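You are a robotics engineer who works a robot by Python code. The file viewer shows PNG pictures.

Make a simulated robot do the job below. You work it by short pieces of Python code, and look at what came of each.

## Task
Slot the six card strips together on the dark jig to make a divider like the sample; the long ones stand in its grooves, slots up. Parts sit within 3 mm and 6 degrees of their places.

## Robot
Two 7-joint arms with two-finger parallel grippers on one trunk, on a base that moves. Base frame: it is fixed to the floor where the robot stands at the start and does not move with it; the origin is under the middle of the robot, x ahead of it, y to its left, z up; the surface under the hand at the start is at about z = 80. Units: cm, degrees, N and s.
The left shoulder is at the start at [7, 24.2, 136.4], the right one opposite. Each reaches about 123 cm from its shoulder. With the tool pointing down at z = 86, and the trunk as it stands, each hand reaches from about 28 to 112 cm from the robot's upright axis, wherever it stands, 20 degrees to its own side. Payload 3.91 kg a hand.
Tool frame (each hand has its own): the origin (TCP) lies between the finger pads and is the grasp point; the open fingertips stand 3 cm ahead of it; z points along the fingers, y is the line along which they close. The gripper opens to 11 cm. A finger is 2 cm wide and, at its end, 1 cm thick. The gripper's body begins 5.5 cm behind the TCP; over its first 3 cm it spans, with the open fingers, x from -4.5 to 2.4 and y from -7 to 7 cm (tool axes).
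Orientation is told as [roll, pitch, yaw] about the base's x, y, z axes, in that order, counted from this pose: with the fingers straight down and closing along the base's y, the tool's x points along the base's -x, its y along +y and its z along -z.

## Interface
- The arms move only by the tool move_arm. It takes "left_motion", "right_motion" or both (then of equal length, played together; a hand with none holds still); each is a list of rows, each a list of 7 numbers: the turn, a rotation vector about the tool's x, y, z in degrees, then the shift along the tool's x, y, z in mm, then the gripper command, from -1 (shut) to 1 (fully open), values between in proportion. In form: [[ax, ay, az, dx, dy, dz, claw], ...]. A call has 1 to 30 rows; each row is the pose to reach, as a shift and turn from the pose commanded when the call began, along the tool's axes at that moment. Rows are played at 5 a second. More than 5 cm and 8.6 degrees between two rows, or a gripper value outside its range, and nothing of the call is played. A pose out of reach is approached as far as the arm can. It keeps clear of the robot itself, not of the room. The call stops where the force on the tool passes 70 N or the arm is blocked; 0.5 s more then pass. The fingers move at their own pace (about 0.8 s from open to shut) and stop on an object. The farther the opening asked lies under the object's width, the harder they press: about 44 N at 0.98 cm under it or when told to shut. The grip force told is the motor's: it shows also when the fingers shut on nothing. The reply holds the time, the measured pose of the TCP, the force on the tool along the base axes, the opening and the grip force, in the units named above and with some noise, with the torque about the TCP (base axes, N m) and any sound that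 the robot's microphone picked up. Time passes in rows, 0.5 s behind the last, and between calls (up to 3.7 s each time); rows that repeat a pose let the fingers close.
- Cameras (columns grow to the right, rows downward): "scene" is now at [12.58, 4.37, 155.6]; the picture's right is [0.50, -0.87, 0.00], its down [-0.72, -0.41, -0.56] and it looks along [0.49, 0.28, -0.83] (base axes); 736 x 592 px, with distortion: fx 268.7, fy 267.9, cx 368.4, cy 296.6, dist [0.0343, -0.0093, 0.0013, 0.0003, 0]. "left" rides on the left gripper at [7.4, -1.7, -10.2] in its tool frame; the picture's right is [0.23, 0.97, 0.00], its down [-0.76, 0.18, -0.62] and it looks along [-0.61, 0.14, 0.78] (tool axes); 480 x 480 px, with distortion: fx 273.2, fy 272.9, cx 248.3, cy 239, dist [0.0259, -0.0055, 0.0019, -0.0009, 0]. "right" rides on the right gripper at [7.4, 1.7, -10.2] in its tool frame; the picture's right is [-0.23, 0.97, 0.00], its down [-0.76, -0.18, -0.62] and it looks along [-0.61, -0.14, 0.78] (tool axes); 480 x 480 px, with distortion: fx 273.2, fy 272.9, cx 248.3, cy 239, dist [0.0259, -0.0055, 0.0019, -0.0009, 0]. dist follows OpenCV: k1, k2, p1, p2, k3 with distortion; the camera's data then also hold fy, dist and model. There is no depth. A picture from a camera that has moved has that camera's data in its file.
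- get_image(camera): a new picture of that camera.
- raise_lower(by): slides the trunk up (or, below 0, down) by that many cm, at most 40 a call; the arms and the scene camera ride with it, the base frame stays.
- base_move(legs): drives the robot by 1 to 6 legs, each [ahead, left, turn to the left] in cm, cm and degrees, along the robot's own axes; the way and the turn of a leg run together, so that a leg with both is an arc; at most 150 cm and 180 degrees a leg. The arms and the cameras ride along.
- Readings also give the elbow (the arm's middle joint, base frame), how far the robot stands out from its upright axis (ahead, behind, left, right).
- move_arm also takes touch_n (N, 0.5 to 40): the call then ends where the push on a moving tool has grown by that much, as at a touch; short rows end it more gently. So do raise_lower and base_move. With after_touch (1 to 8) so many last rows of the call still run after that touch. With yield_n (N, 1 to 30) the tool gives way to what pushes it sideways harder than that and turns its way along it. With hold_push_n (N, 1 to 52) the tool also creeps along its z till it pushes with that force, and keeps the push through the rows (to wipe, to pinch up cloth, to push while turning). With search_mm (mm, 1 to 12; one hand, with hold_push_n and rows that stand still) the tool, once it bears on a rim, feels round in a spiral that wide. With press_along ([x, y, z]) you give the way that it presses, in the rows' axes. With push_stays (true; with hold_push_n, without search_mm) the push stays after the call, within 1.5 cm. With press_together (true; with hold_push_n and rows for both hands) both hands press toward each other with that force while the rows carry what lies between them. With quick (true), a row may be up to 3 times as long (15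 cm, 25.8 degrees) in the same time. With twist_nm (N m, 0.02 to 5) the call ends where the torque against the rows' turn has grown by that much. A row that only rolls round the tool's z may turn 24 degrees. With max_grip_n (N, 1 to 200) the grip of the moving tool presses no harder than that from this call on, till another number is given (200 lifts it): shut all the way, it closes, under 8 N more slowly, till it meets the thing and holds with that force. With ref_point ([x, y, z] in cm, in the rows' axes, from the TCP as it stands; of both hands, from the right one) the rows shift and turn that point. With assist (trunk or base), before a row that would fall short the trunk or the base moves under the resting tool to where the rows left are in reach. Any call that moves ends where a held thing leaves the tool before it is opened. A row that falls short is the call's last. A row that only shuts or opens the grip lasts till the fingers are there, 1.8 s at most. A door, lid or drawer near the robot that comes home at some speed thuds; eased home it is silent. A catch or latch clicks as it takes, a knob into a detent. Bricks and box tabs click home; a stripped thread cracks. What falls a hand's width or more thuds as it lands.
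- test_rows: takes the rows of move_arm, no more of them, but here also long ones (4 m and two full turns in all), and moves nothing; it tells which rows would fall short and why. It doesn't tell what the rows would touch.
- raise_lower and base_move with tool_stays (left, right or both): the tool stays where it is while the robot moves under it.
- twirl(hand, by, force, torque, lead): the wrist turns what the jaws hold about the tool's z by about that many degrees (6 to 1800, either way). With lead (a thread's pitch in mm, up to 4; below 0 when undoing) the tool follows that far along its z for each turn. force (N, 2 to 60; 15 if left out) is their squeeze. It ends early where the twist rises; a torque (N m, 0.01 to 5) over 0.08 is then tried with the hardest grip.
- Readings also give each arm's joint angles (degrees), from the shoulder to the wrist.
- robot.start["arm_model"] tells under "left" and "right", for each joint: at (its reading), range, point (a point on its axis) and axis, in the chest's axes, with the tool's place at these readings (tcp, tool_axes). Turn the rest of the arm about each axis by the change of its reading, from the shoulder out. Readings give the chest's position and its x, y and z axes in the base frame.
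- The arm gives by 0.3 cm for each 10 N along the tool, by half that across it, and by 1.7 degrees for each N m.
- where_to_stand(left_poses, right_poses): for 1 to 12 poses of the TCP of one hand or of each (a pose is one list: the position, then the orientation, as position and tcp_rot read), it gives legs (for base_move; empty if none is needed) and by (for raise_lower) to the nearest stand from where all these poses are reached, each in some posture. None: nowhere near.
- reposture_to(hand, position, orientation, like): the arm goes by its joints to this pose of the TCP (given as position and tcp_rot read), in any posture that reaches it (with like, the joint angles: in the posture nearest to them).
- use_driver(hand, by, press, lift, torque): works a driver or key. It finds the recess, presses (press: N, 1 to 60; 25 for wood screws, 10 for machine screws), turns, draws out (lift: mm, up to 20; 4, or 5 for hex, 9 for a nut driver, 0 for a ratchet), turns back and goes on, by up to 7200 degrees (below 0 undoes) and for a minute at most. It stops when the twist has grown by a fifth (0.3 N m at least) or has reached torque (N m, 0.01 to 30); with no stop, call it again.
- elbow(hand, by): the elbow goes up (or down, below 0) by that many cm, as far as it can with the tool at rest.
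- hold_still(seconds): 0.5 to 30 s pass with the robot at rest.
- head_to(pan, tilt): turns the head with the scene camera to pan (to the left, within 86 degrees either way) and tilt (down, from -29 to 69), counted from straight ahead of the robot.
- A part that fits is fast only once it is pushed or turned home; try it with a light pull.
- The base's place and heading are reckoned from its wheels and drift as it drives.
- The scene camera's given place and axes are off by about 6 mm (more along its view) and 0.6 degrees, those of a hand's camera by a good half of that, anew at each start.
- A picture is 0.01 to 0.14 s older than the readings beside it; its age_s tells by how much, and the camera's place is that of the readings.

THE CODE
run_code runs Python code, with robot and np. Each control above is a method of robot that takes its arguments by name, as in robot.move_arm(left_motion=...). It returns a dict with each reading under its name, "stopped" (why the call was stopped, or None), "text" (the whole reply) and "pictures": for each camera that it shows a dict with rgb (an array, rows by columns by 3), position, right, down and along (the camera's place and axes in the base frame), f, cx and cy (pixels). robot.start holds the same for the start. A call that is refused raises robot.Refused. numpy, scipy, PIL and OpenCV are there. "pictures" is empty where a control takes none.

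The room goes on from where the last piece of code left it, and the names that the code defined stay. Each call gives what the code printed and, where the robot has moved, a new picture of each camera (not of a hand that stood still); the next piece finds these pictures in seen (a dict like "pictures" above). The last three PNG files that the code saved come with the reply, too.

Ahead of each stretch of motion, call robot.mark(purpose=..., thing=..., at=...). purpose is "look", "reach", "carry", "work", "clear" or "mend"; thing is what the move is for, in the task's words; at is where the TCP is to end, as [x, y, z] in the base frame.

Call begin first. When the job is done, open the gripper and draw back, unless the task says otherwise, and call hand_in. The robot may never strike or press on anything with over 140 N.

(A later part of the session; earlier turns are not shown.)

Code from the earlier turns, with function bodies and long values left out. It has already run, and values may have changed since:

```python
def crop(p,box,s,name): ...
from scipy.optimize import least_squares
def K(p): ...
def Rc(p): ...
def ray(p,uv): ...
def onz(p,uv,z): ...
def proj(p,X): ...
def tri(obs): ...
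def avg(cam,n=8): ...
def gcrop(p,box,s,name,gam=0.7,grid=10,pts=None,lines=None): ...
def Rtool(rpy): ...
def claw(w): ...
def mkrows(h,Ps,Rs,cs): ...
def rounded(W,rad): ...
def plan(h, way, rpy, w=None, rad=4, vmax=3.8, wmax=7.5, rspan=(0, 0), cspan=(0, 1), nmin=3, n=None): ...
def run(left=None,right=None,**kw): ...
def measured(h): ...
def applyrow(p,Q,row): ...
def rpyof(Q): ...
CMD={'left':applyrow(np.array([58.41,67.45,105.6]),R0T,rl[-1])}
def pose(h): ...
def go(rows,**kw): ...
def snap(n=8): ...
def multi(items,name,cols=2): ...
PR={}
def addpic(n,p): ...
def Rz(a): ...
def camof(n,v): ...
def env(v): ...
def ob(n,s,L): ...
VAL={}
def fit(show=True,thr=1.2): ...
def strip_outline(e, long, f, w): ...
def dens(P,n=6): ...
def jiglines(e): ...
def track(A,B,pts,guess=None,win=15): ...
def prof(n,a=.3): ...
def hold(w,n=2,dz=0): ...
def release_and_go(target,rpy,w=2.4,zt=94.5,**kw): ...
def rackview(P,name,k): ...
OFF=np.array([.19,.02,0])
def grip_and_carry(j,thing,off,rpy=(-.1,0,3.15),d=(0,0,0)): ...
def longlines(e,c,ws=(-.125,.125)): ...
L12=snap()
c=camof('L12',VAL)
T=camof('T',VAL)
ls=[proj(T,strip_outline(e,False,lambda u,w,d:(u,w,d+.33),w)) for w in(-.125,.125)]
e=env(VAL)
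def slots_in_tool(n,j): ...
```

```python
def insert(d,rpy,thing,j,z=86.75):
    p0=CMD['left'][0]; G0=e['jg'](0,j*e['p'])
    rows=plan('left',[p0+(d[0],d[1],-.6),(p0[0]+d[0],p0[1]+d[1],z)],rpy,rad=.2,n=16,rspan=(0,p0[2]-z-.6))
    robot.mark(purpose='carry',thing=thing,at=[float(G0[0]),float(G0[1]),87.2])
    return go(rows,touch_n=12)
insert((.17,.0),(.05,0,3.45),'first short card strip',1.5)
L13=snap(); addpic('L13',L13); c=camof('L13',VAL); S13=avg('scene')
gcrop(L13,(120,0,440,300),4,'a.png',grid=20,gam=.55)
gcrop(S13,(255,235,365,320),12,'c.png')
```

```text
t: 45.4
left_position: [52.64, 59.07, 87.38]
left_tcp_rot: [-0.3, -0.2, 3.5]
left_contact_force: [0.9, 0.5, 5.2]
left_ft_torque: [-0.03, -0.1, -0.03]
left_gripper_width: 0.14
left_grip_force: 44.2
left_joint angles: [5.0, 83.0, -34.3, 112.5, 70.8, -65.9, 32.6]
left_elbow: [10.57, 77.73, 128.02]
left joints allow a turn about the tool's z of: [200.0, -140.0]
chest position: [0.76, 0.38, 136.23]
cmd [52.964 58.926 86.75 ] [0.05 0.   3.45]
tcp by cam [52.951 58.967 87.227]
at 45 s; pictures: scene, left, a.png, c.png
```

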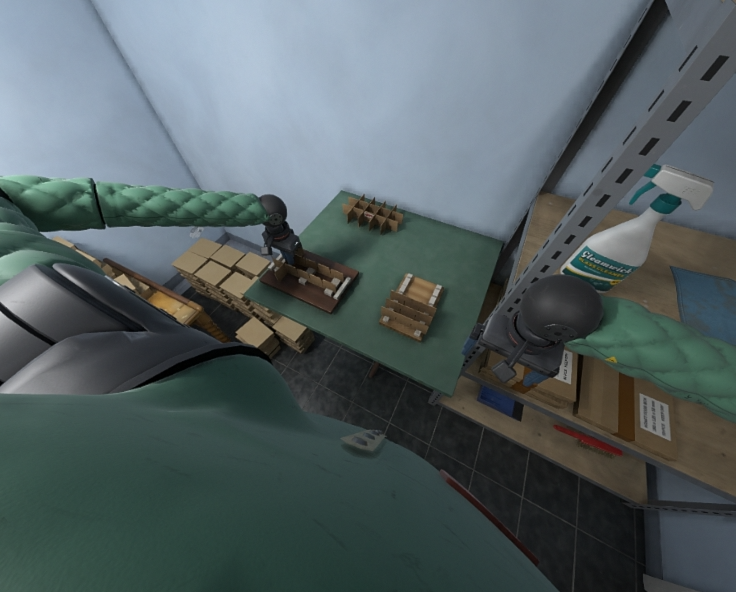

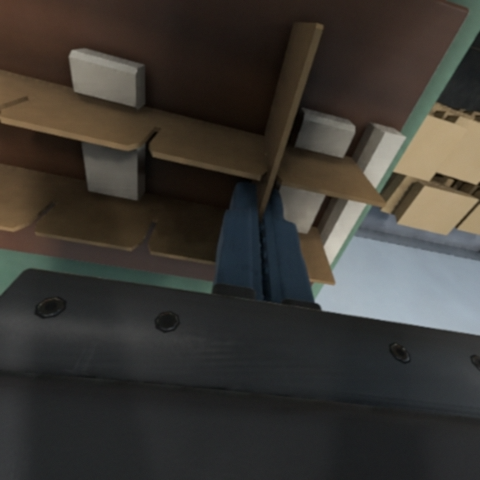

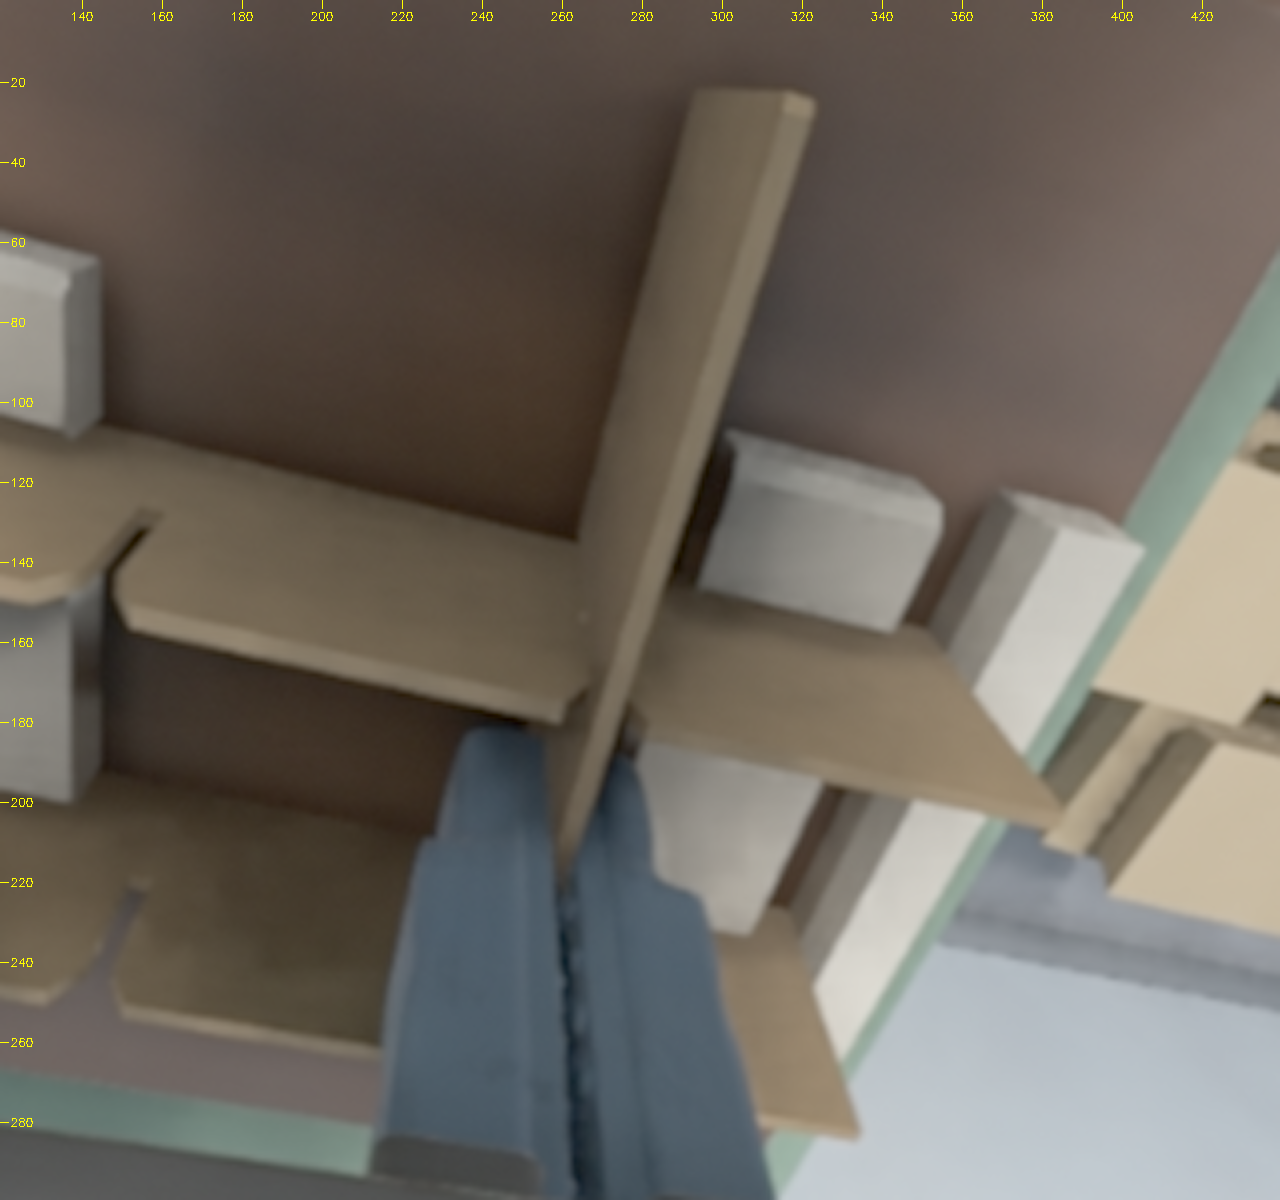

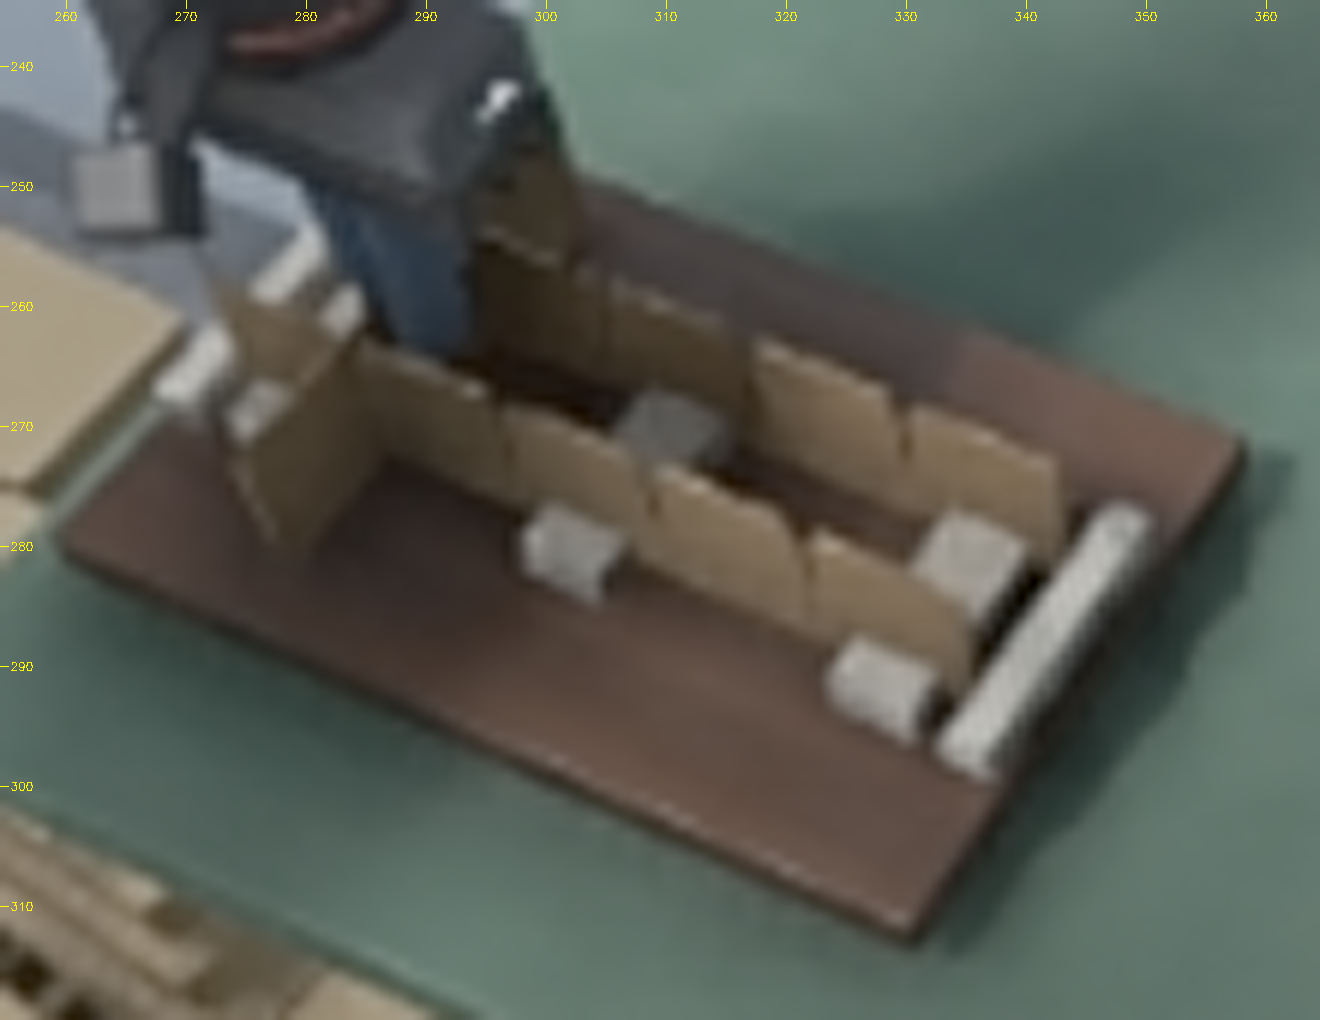

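```python
ob('L13',.7,[('jg(-p/2+wN+t/2,uN+.5*p+m,H)',(151.7,157)),('jg(-p/2+wN+t/2,uN+1.5*p-m,H)',(259.5,180.7)),('jg(-p/2+wN+t/2,uN+hl,H)',(383,207.5)),('jg(p/2+wF+t/2,uF+.5*p-m,H)',(131,250.7)),('jg(p/2+wF+t/2,uF+.5*p+m,H)',(150.5,253.8)),('jg(p/2+wF+t/2,uF+hl,H)',(334,284.3)),
('jg(-ao2,hw,0)',(144.5,63.7)),('jg(-p/2-g-cw,D+hw,hb)',(342.5,157.7)),('jg(p/2-g-cw,D+hw,hb)',(307,233)),('jg(-as_,Bo,hst)',(405.7,136.3))])
fit(False); e=env(VAL); a=slots_in_tool('L13',1.5); print(e['h3x'],e['h3z'])
if abs((a[0][2]+a[1][2])/2-e['h3z'])<.12:
    rows=release_and_go((59.1,15.08,86.8),(-.1,-.2,-87.0))
    t=robot.test_rows(left_motion=rows)['text']; print(len(rows),t)
    robot.mark(purpose='reach',thing='second short card strip',at=[59.0,15.15,87.0])
    go(rows); L14=snap(); rackview(L14,'L14',3)
```

```text
T rms 0.26 []
L2 rms 0.38 [('rk(4,.5*p-m)', [-0.4, 1.1])]
R0 rms 0.35 []
R1 rms 0.19 []
S0 rms 0.25 []
L1 rms 0.53 [('jg(ao2,D+hw,hb-ch)', [0.2, 1.3])]
L0 rms 0.46 []
L3 rms 0.3 []
L5 rms 0.31 []
L7 rms 0.17 []
L9 rms 0.36 []
L10 rms 0.37 []
L12 rms 0.29 []
L13 rms 0.58 [('jg(-p/2+wN+t/2,uN+1.5*p-m,H)', [-0.9, -0.9]), ('jg(-ao2,hw,0)', [0.7, 1.2])]
[52.73  58.992 87.248] [-0.188 -0.14   3.555] slots in tool [array([ 2.602, -0.049,  0.369]), array([-2.421, -0.043,  0.381])] mid [ 0.09  -0.046  0.375]
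0.06464103379659909 0.33731639451611684
26 every row is in reach
t: 51.1
left_position: [58.91, 15.13, 86.95]
left_tcp_rot: [-0.2, 0.1, -86.5]
left_contact_force: [0.1, -0.1, 0.2]
left_ft_torque: [0.04, 0.02, 0.03]
left_gripper_width: 2.42
left_grip_force: 0.0
left_joint angles: [33.6, 41.5, -58.2, 118.1, 50.0, -97.8, -24.6]
left_elbow: [31.98, 57.53, 101.78]
left joints allow a turn about the tool's z of: [160.0, -220.0]
chest position: [1.03, -0.0, 136.31]
cmd [59.1  15.08 86.8 ] [ -0.1  -0.2 -87. ]
tcp by cam [58.992 15.233 86.861]
[58.95  15.163 86.919] [ -0.262  -0.015 -86.434] strip in tool (by readings) [0.008 0.028 0.278]
at 51 s; pictures: scene, left, a.png
```

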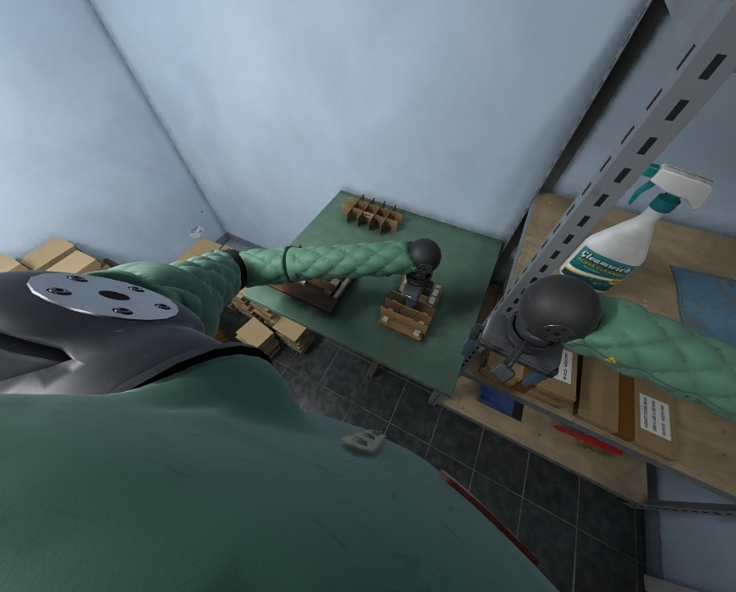

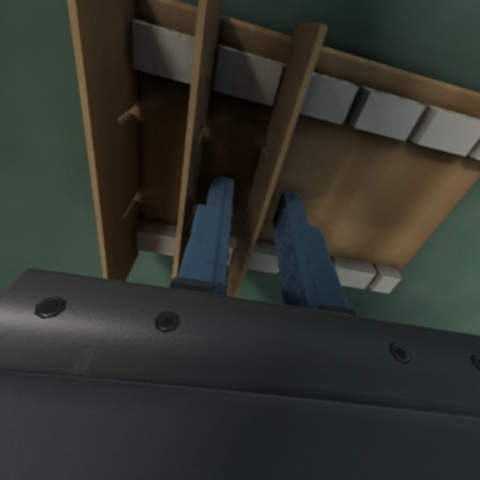

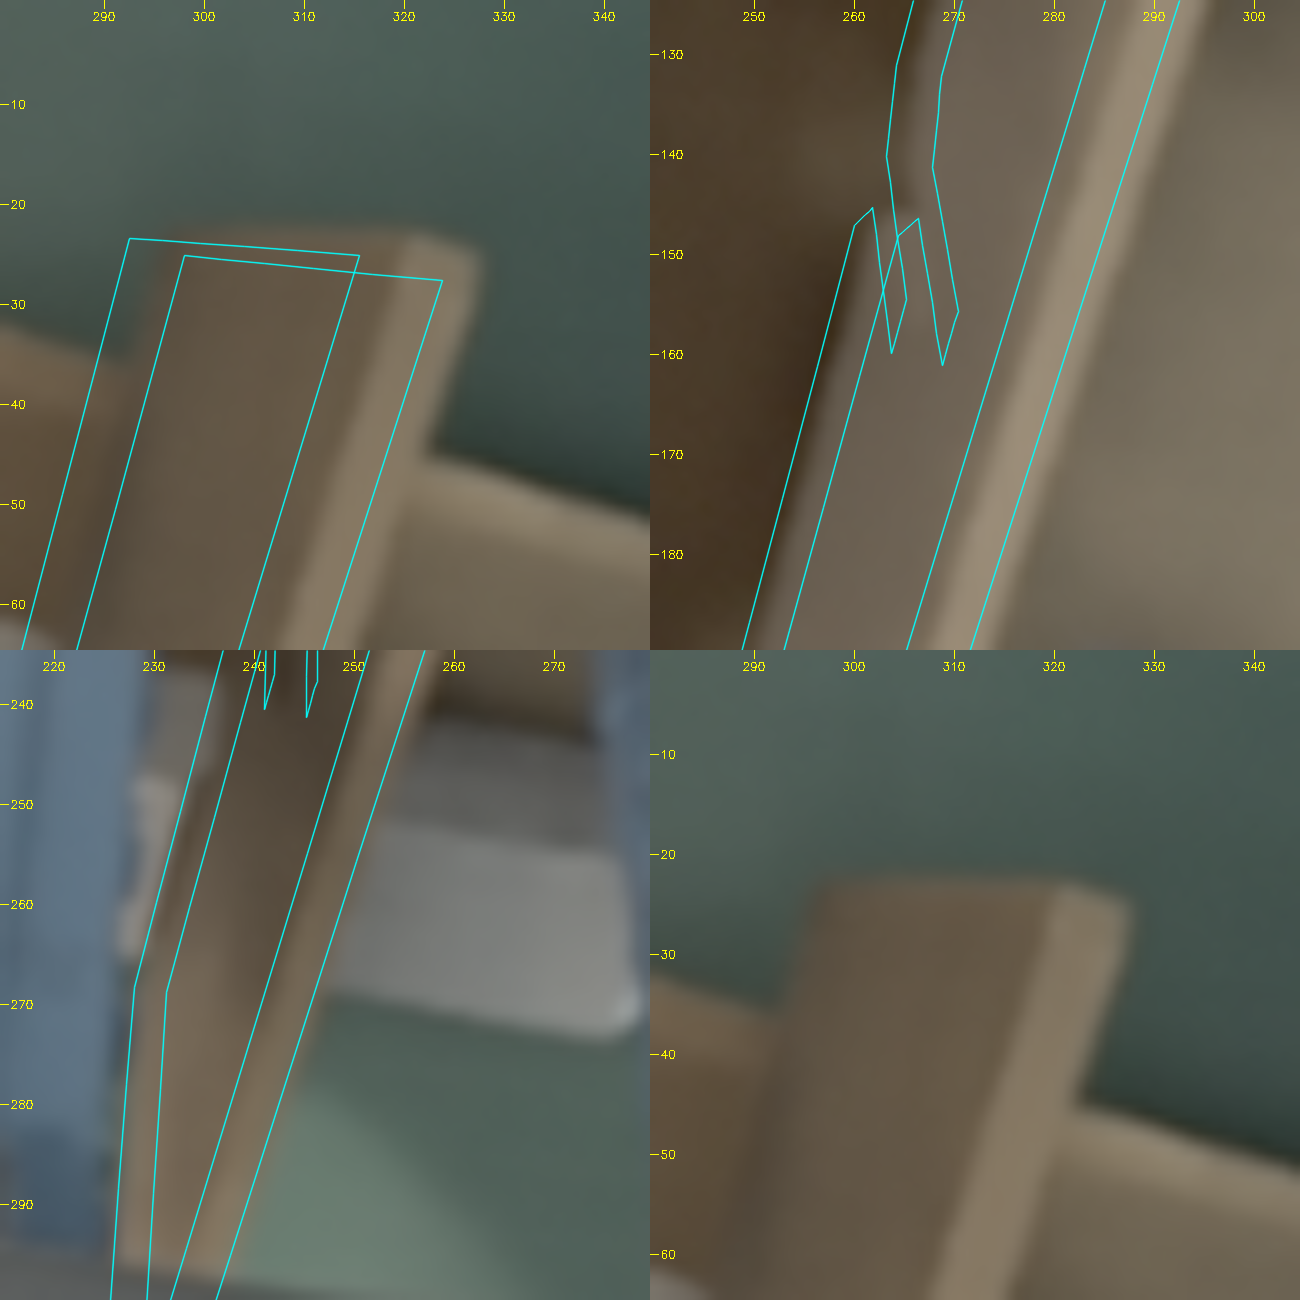

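```python
grip_and_carry(.5,'second short card strip',np.array([.32,-.02,0]),rpy=(.05,0,3.45),d=(.06,0,0))
L15=snap(); addpic('L15',L15)
def hoverview(P):
    g=dict(gam=.55)
    multi([(P,(50,70,100,110),9,g),(P,(148,95,198,135),9,g),(P,(230,115,280,155),9,g),(P,(62,155,112,195),9,g),(P,(145,170,195,210),9,g),(P,(283,5,333,45),9,g)],'a.png',cols=3)
hoverview(L15)
```

```text
t: 51.9
left_position: [59.0, 15.13, 87.11]
left_tcp_rot: [-0.2, 0.0, -87.0]
left_contact_force: [-1.0, 1.0, 2.0]
left_ft_torque: [0.0, -0.01, 0.01]
left_gripper_width: 0.12
left_grip_force: 44.0
left_joint angles: [33.8, 41.5, -58.2, 118.1, 50.2, -97.8, -25.2]
left_elbow: [32.17, 57.86, 101.91]
left joints allow a turn about the tool's z of: [160.0, -220.0]
chest position: [1.02, -0.01, 136.31]
cmd [59.16 15.08 86.8 ] [ -0.1  -0.2 -87. ]
24 every row is in reach
t: 57.0
left_position: [52.93, 53.97, 92.92]
left_tcp_rot: [0.1, -0.4, 3.7]
left_contact_force: [-0.1, -1.1, 0.8]
left_ft_torque: [-0.03, -0.01, 0.0]
left_gripper_width: 0.12
left_grip_force: 43.8
left_joint angles: [9.8, 83.5, -34.4, 119.5, 71.1, -71.9, 38.6]
left_elbow: [11.46, 77.49, 128.79]
left joints allow a turn about the tool's z of: [210.0, -160.0]
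chest position: [0.97, 0.39, 136.32]
cmd [53.236 53.914 92.8  ] [0.05 0.   3.45]
tcp by cam [53.025 53.896 93.065]
at 57 s; pictures: scene, left, a.png
```

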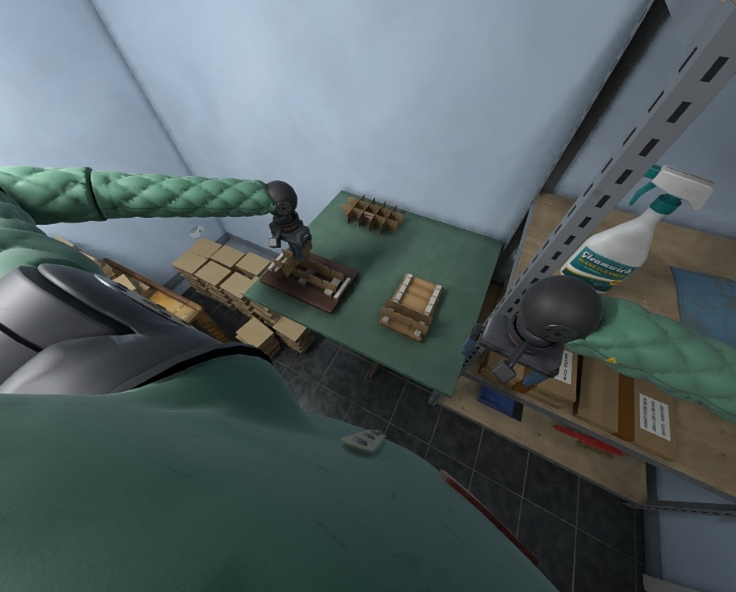

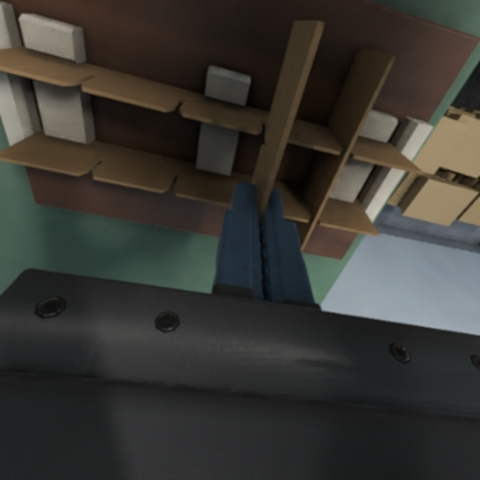

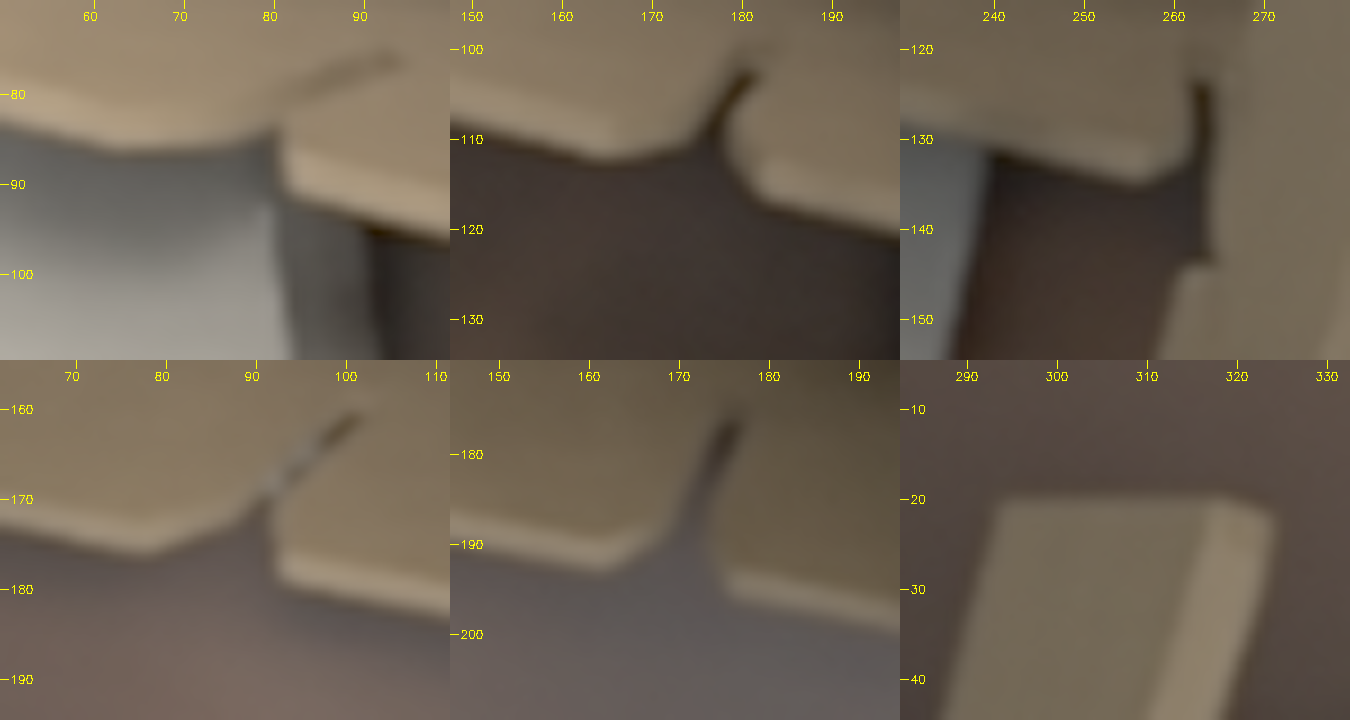

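```python
def locate(n,L,st=.15,sr=.1):
    # only this picture's pose, the model held fixed
    names=[f'{n}t{i}' for i in range(3)]+[f'{n}r{i}' for i in range(3)]; sg=np.array([st]*3+[sr]*3); e_=env(VAL)
    X=[eval(ex,e_) for ex,_ in L]; uv=np.array([u for _,u in L])
    f=lambda x:np.r_[((proj(camof(n,{**VAL,**dict(zip(names,x))}),X)-uv)/.5).ravel(),x/sg]
    s=least_squares(f,np.zeros(6),loss='soft_l1',f_scale=2); VAL.update(zip(names,s.x)); print('res px',(s.fun[:-6]*.5).round(1))
def mouths(j,uv):
    ex=[f'jg(-p/2+wN+t/2,uN+({j-2})*p-m,H)',f'jg(-p/2+wN+t/2,uN+({j-2})*p+m,H)',f'jg(-p/2+wN+t/2,uN+({j-1})*p-m,H)',f'jg(-p/2+wN+t/2,uN+({j-1})*p+m,H)',f'jg(-p/2+wN+t/2,uN+({j})*p-m,H)',
        f'jg(p/2+wF+t/2,uF+({j-2})*p-m,H)',f'jg(p/2+wF+t/2,uF+({j-2})*p+m,H)',f'jg(p/2+wF+t/2,uF+({j-1})*p-m,H)',f'jg(p/2+wF+t/2,uF+({j-1})*p+m,H)']
    return [(a,b) for a,b in zip(ex,uv) if b]
def held(uv,z0=.33):
    T=camof('T',VAL); v=VAL
    f=lambda x:np.r_[((proj(T,[(x[0]+v['hs'],-v['t']/2,x[1]+v['H']),(x[0]+v['hs'],-v['t']/2,x[1]),(x[0]+v['hs'],v['t']/2,x[1]),(x[0]+v['p']/2-v['sl'],-v['t']/2,x[1]+v['H']-v['cd'])])-uv)/.5).ravel(),(x[1]-z0)/.1]
    s=least_squares(f,[0,z0]); print('held x,z',s.x,(s.fun[:-1]*.5).round(1)); return s.x
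locate('L15',mouths(.5,[(63.5,86.7),(81.8,91.3),(164.8,112.6),(181.8,117),(256,135.3),(77.7,176.6),(92.8,179.4),(161.8,193.4),(175.5,196.1)]))
slots_in_tool('L15',.5); held([(293.7,19.8),(317.5,19.4),(324.7,21.6),(262.6,143.8)],.28)
```

```text
res px [-0.8  0.  -0.2  0.2  0.3  0.  -0.1 -0.2 -0.1  0.   0.4 -0.2  0.6  0.1 -0.  -0.   0.1  0.1]
[52.903 53.905 93.028] [-0.1   -0.259  3.688] slots in tool [array([2.504, 0.03 , 6.143]), array([-2.519,  0.024,  6.166])] mid [-0.007  0.027  6.154]
held x,z [0.127 0.332] [-0.1 -0.2  0.   0.1  0.5  0.3  0.1 -0.4]
at 57 s; pictures: none, as the robot has not moved
```

```python
insert((.11,.01),(.05,0.1,3.35),'second short card strip',.5)
L16=snap(); addpic('L16',L16)
def seatview(P):
    g=dict(gam=.55)
    multi([(P,(115,130,165,170),9,g),(P,(235,155,285,195),9,g),(P,(115,225,165,265),9,g),(L13,(115,130,165,170),9,g),(L13,(235,155,285,195),9,g),(L13,(115,225,165,265),9,g),(P,(283,5,333,45),9,g)],'a.png',cols=3)
seatview(L16)
```

```text
t: 60.8
left_position: [53.09, 54.04, 87.19]
left_tcp_rot: [0.1, 0.0, 3.5]
left_contact_force: [-2.4, -0.2, 4.6]
left_ft_torque: [0.01, -0.05, 0.02]
left_gripper_width: 0.12
left_grip_force: 43.8
left_joint angles: [8.5, 79.0, -36.3, 115.6, 66.7, -70.6, 37.6]
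left_elbow: [11.72, 77.21, 124.57]
left joints allow a turn about the tool's z of: [210.0, -170.0]
chest position: [0.83, 0.29, 136.38]
cmd [53.346 53.924 86.75 ] [0.05 0.1  3.35]
tcp by cam [53.151 54.036 87.333]
at 61 s; pictures: scene, left, a.png
```

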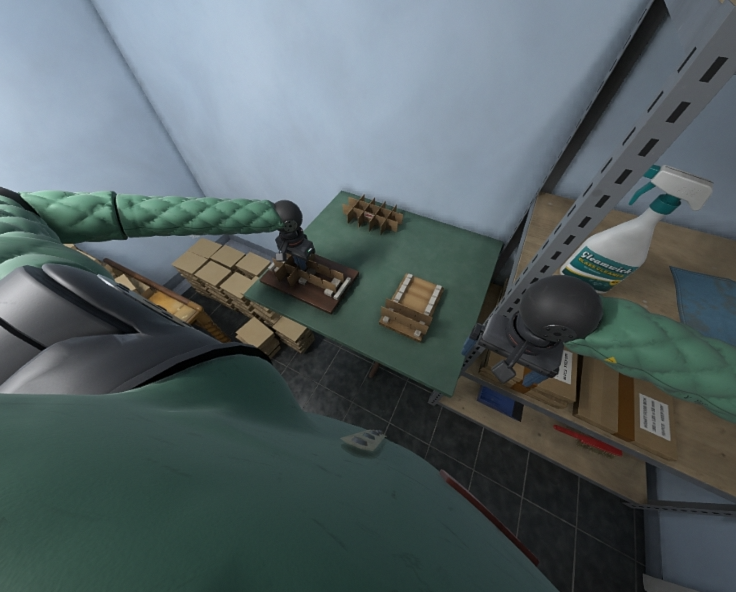

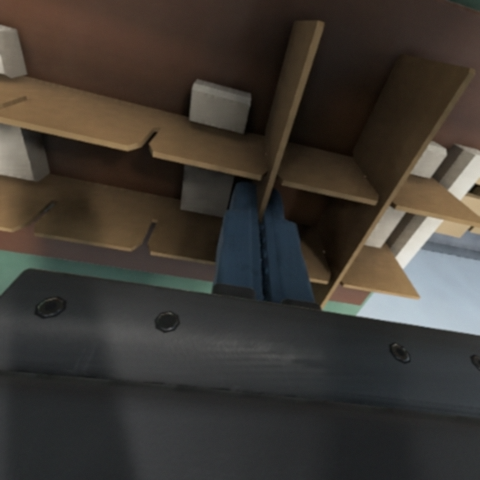

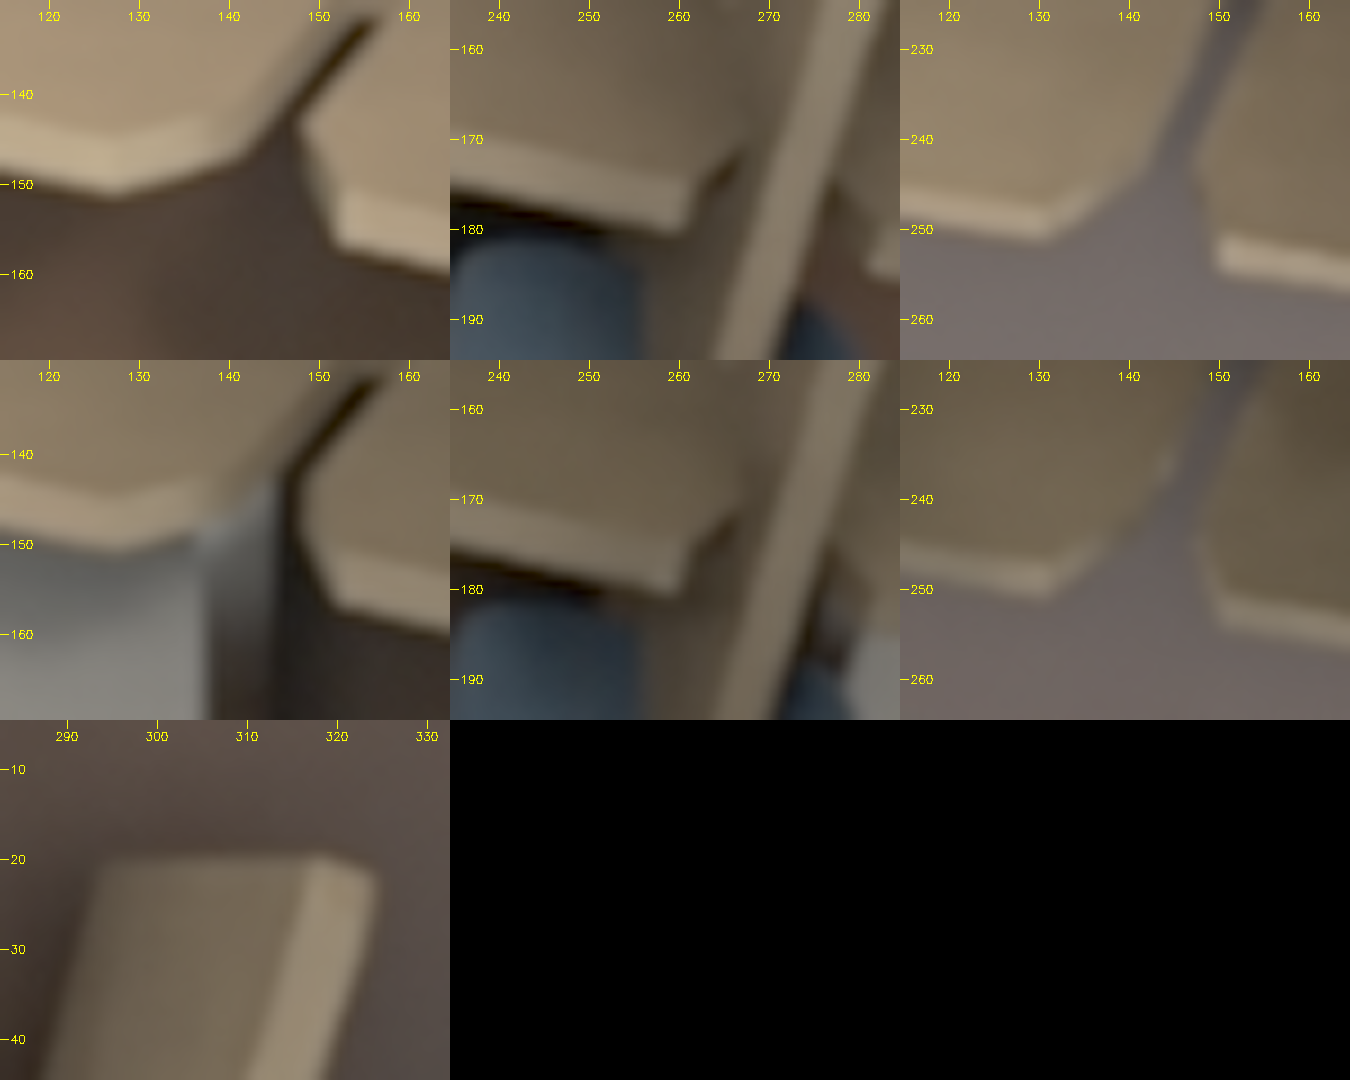

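```python
rows=release_and_go((55.76,14.95,86.8),(0,-.2,-87.1))
t=robot.test_rows(left_motion=rows)['text']; print(len(rows),t)
robot.mark(purpose='reach',thing='third short card strip',at=[55.6,14.95,87.0])
go(rows); L17=snap(); rackview(L17,'L17',2)
```

```text
26 every row is in reach
t: 66.2
left_position: [55.72, 14.83, 87.1]
left_tcp_rot: [-0.2, -0.2, -86.8]
left_contact_force: [0.0, 0.5, 0.4]
left_ft_torque: [-0.01, -0.03, 0.03]
left_gripper_width: 2.4
left_grip_force: 0.0
left_joint angles: [33.0, 43.0, -60.2, 121.8, 49.6, -97.4, -21.8]
left_elbow: [31.45, 58.6, 102.41]
left joints allow a turn about the tool's z of: [160.0, -210.0]
chest position: [1.02, -0.03, 136.34]
cmd [55.76 14.95 86.8 ] [  0.   -0.2 -87.1]
tcp by cam [55.617 14.849 86.98 ]
[55.653 14.852 87.028] [ -0.274  -0.121 -86.815] strip in tool (by readings) [ 0.124 -0.074  0.387]
at 66 s; pictures: scene, left, a.png
```

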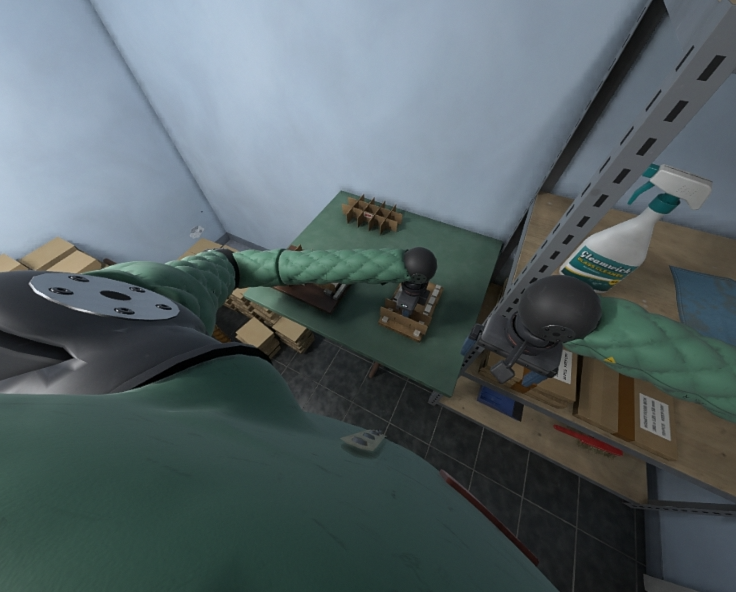

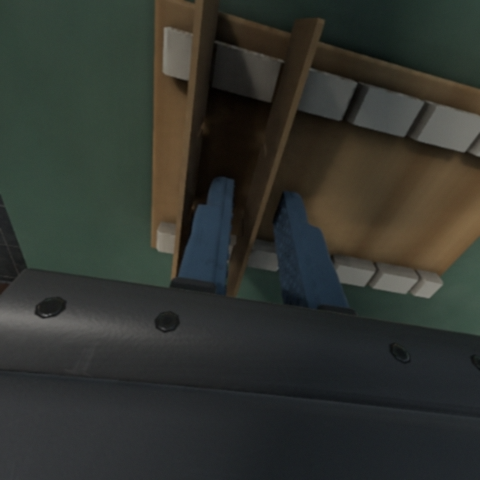

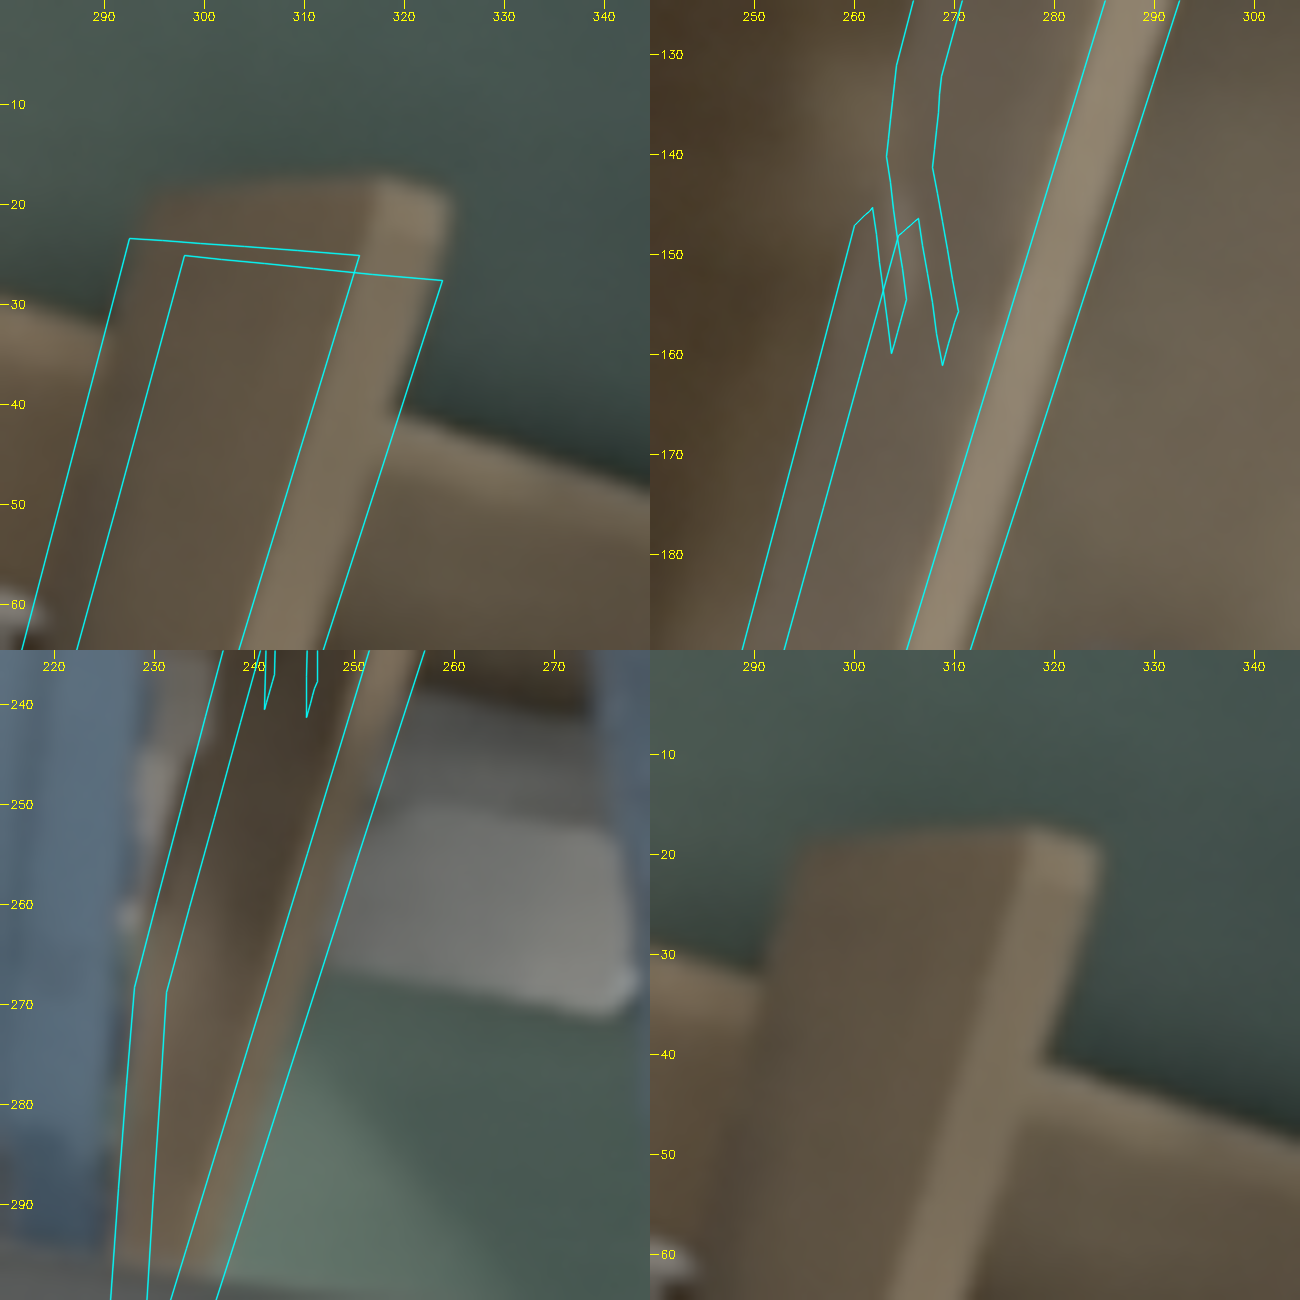

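```python
grip_and_carry(-.5,'third short card strip',np.array([.46,-.01,0]),rpy=(.05,0,3.35))
L18=snap(); addpic('L18',L18); hoverview(L18)
```

```text
t: 67.2
left_position: [55.72, 14.8, 87.08]
left_tcp_rot: [0.2, 0.1, -86.7]
left_contact_force: [0.1, -0.8, 0.0]
left_mean force: [-0.16, 0.23, 0.1]
left_ft_torque: [0.01, 0.01, 0.01]
left_gripper_width: 0.1
left_grip_force: 43.8
left_joint angles: [33.0, 43.0, -60.3, 121.9, 49.1, -97.4, -21.7]
left_elbow: [31.45, 58.6, 102.41]
left joints allow a turn about the tool's z of: [160.0, -210.0]
chest position: [1.03, -0.03, 136.34]
cmd [55.76 14.95 86.8 ] [  0.   -0.2 -87.1]
24 every row is in reach
t: 72.5
left_position: [53.53, 48.98, 93.17]
left_tcp_rot: [0.0, 0.0, 3.3]
left_contact_force: [0.2, 0.6, -0.5]
left_ft_torque: [0.03, 0.04, 0.01]
left_gripper_width: 0.1
left_grip_force: 44.1
left_joint angles: [14.3, 78.5, -36.7, 122.0, 68.0, -77.6, 42.7]
left_elbow: [13.03, 76.84, 124.48]
left joints allow a turn about the tool's z of: [210.0, -150.0]
chest position: [0.91, 0.34, 136.28]
cmd [53.67  48.908 92.8  ] [0.05 0.   3.35]
tcp by cam [53.65  48.853 92.92 ]
at 72 s; pictures: scene, left, a.png
```

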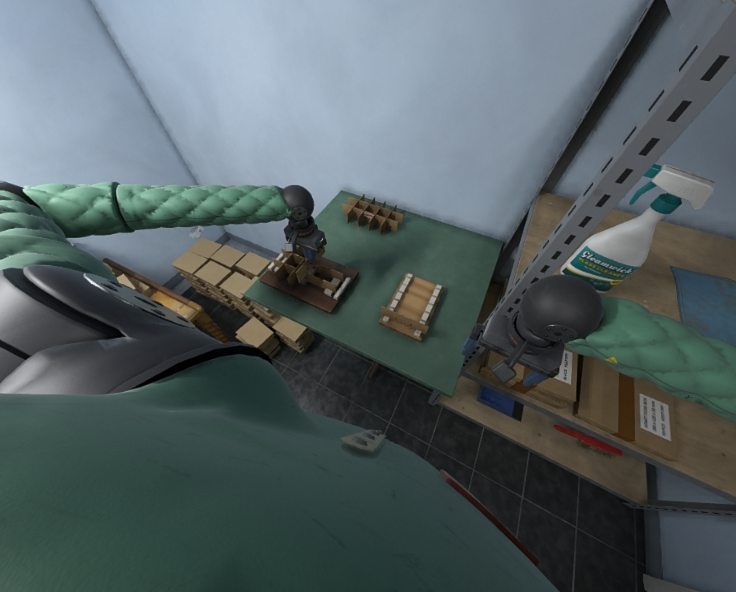

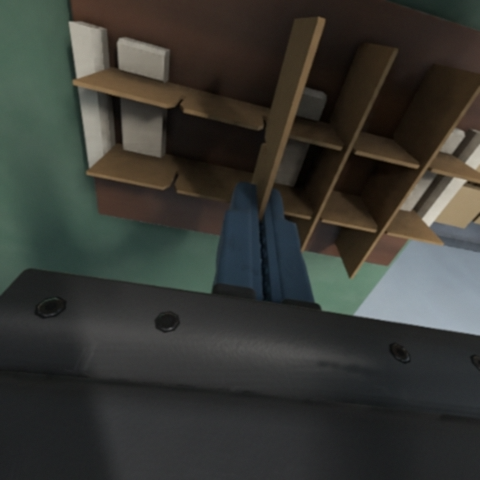

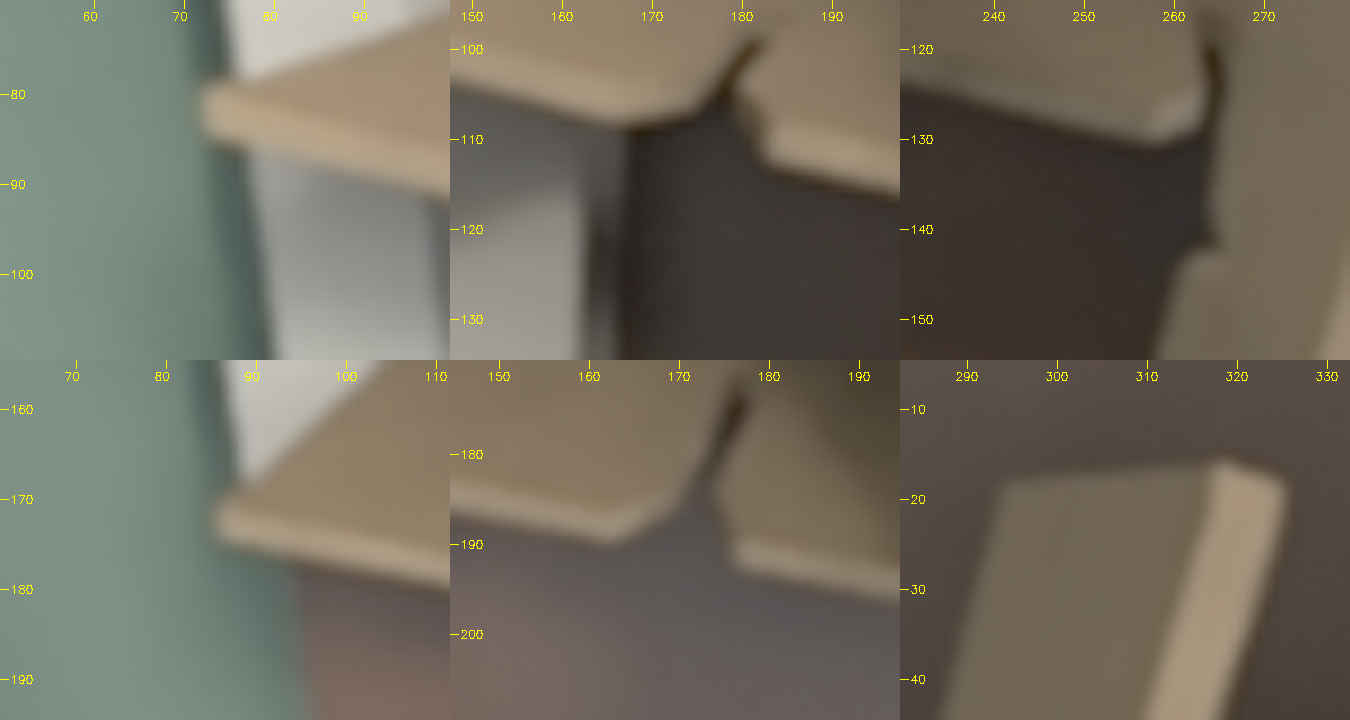

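```python
locate('L18',mouths(-.5,[None,None,(166,108.7),(182.5,113),(257.5,131.1),None,None,(162.5,190.2),(176.2,192.8)])+[('jg(-p/2+wN+t/2,uN-hl,H)',(72,84.6)),('jg(p/2+wF+t/2,uF-hl,H)',(85.5,174.4))])
a=slots_in_tool('L18',-.5); h=held([(294,17.8),(317.8,15.5),(325.7,18),(262.8,142)],.33)
def corr(a,h):
    m=(a[0]+a[1])/2; d=CMD['left'][1]@np.array([m[0]-h[0],m[1],0])-(.03,.04,0); print('correction',d); return d
d=corr(a,h)
if np.linalg.norm(d)<.25:
    insert(d,(.05,0,3.4),'third short card strip',-.5)
    L19=snap(); seatview(L19)
```

```text
res px [-0.3 -0.4 -0.  -0.6 -0.3 -0.2  0.1  0.2  0.2  0.4 -0.   0.1  0.4  0.6]
[53.459 48.876 93.073] [-0.06  -0.03   3.436] slots in tool [array([2.741, 0.044, 6.198]), array([-2.282,  0.06 ,  6.201])] mid [0.229 0.052 6.2  ]
held x,z [0.207 0.39 ] [ 0.1 -0.5  0.4  0.4  0.2  0.3  0.2 -0.5]
correction [-0.056  0.01   0.   ]
t: 76.0
left_position: [53.41, 49.1, 87.23]
left_tcp_rot: [0.1, 0.1, 3.2]
left_contact_force: [-0.2, 0.7, 3.7]
left_ft_torque: [0.03, 0.13, -0.03]
left_gripper_width: 0.1
left_grip_force: 44.0
left_joint angles: [12.3, 75.0, -38.9, 118.4, 63.6, -75.1, 41.8]
left_elbow: [13.29, 76.24, 121.23]
left joints allow a turn about the tool's z of: [210.0, -160.0]
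chest position: [0.86, 0.31, 136.29]
cmd [53.614 48.918 86.75 ] [0.05 0.   3.4 ]
tcp by cam [53.485 48.927 87.16 ]
at 76 s; pictures: scene, left, a.png
```

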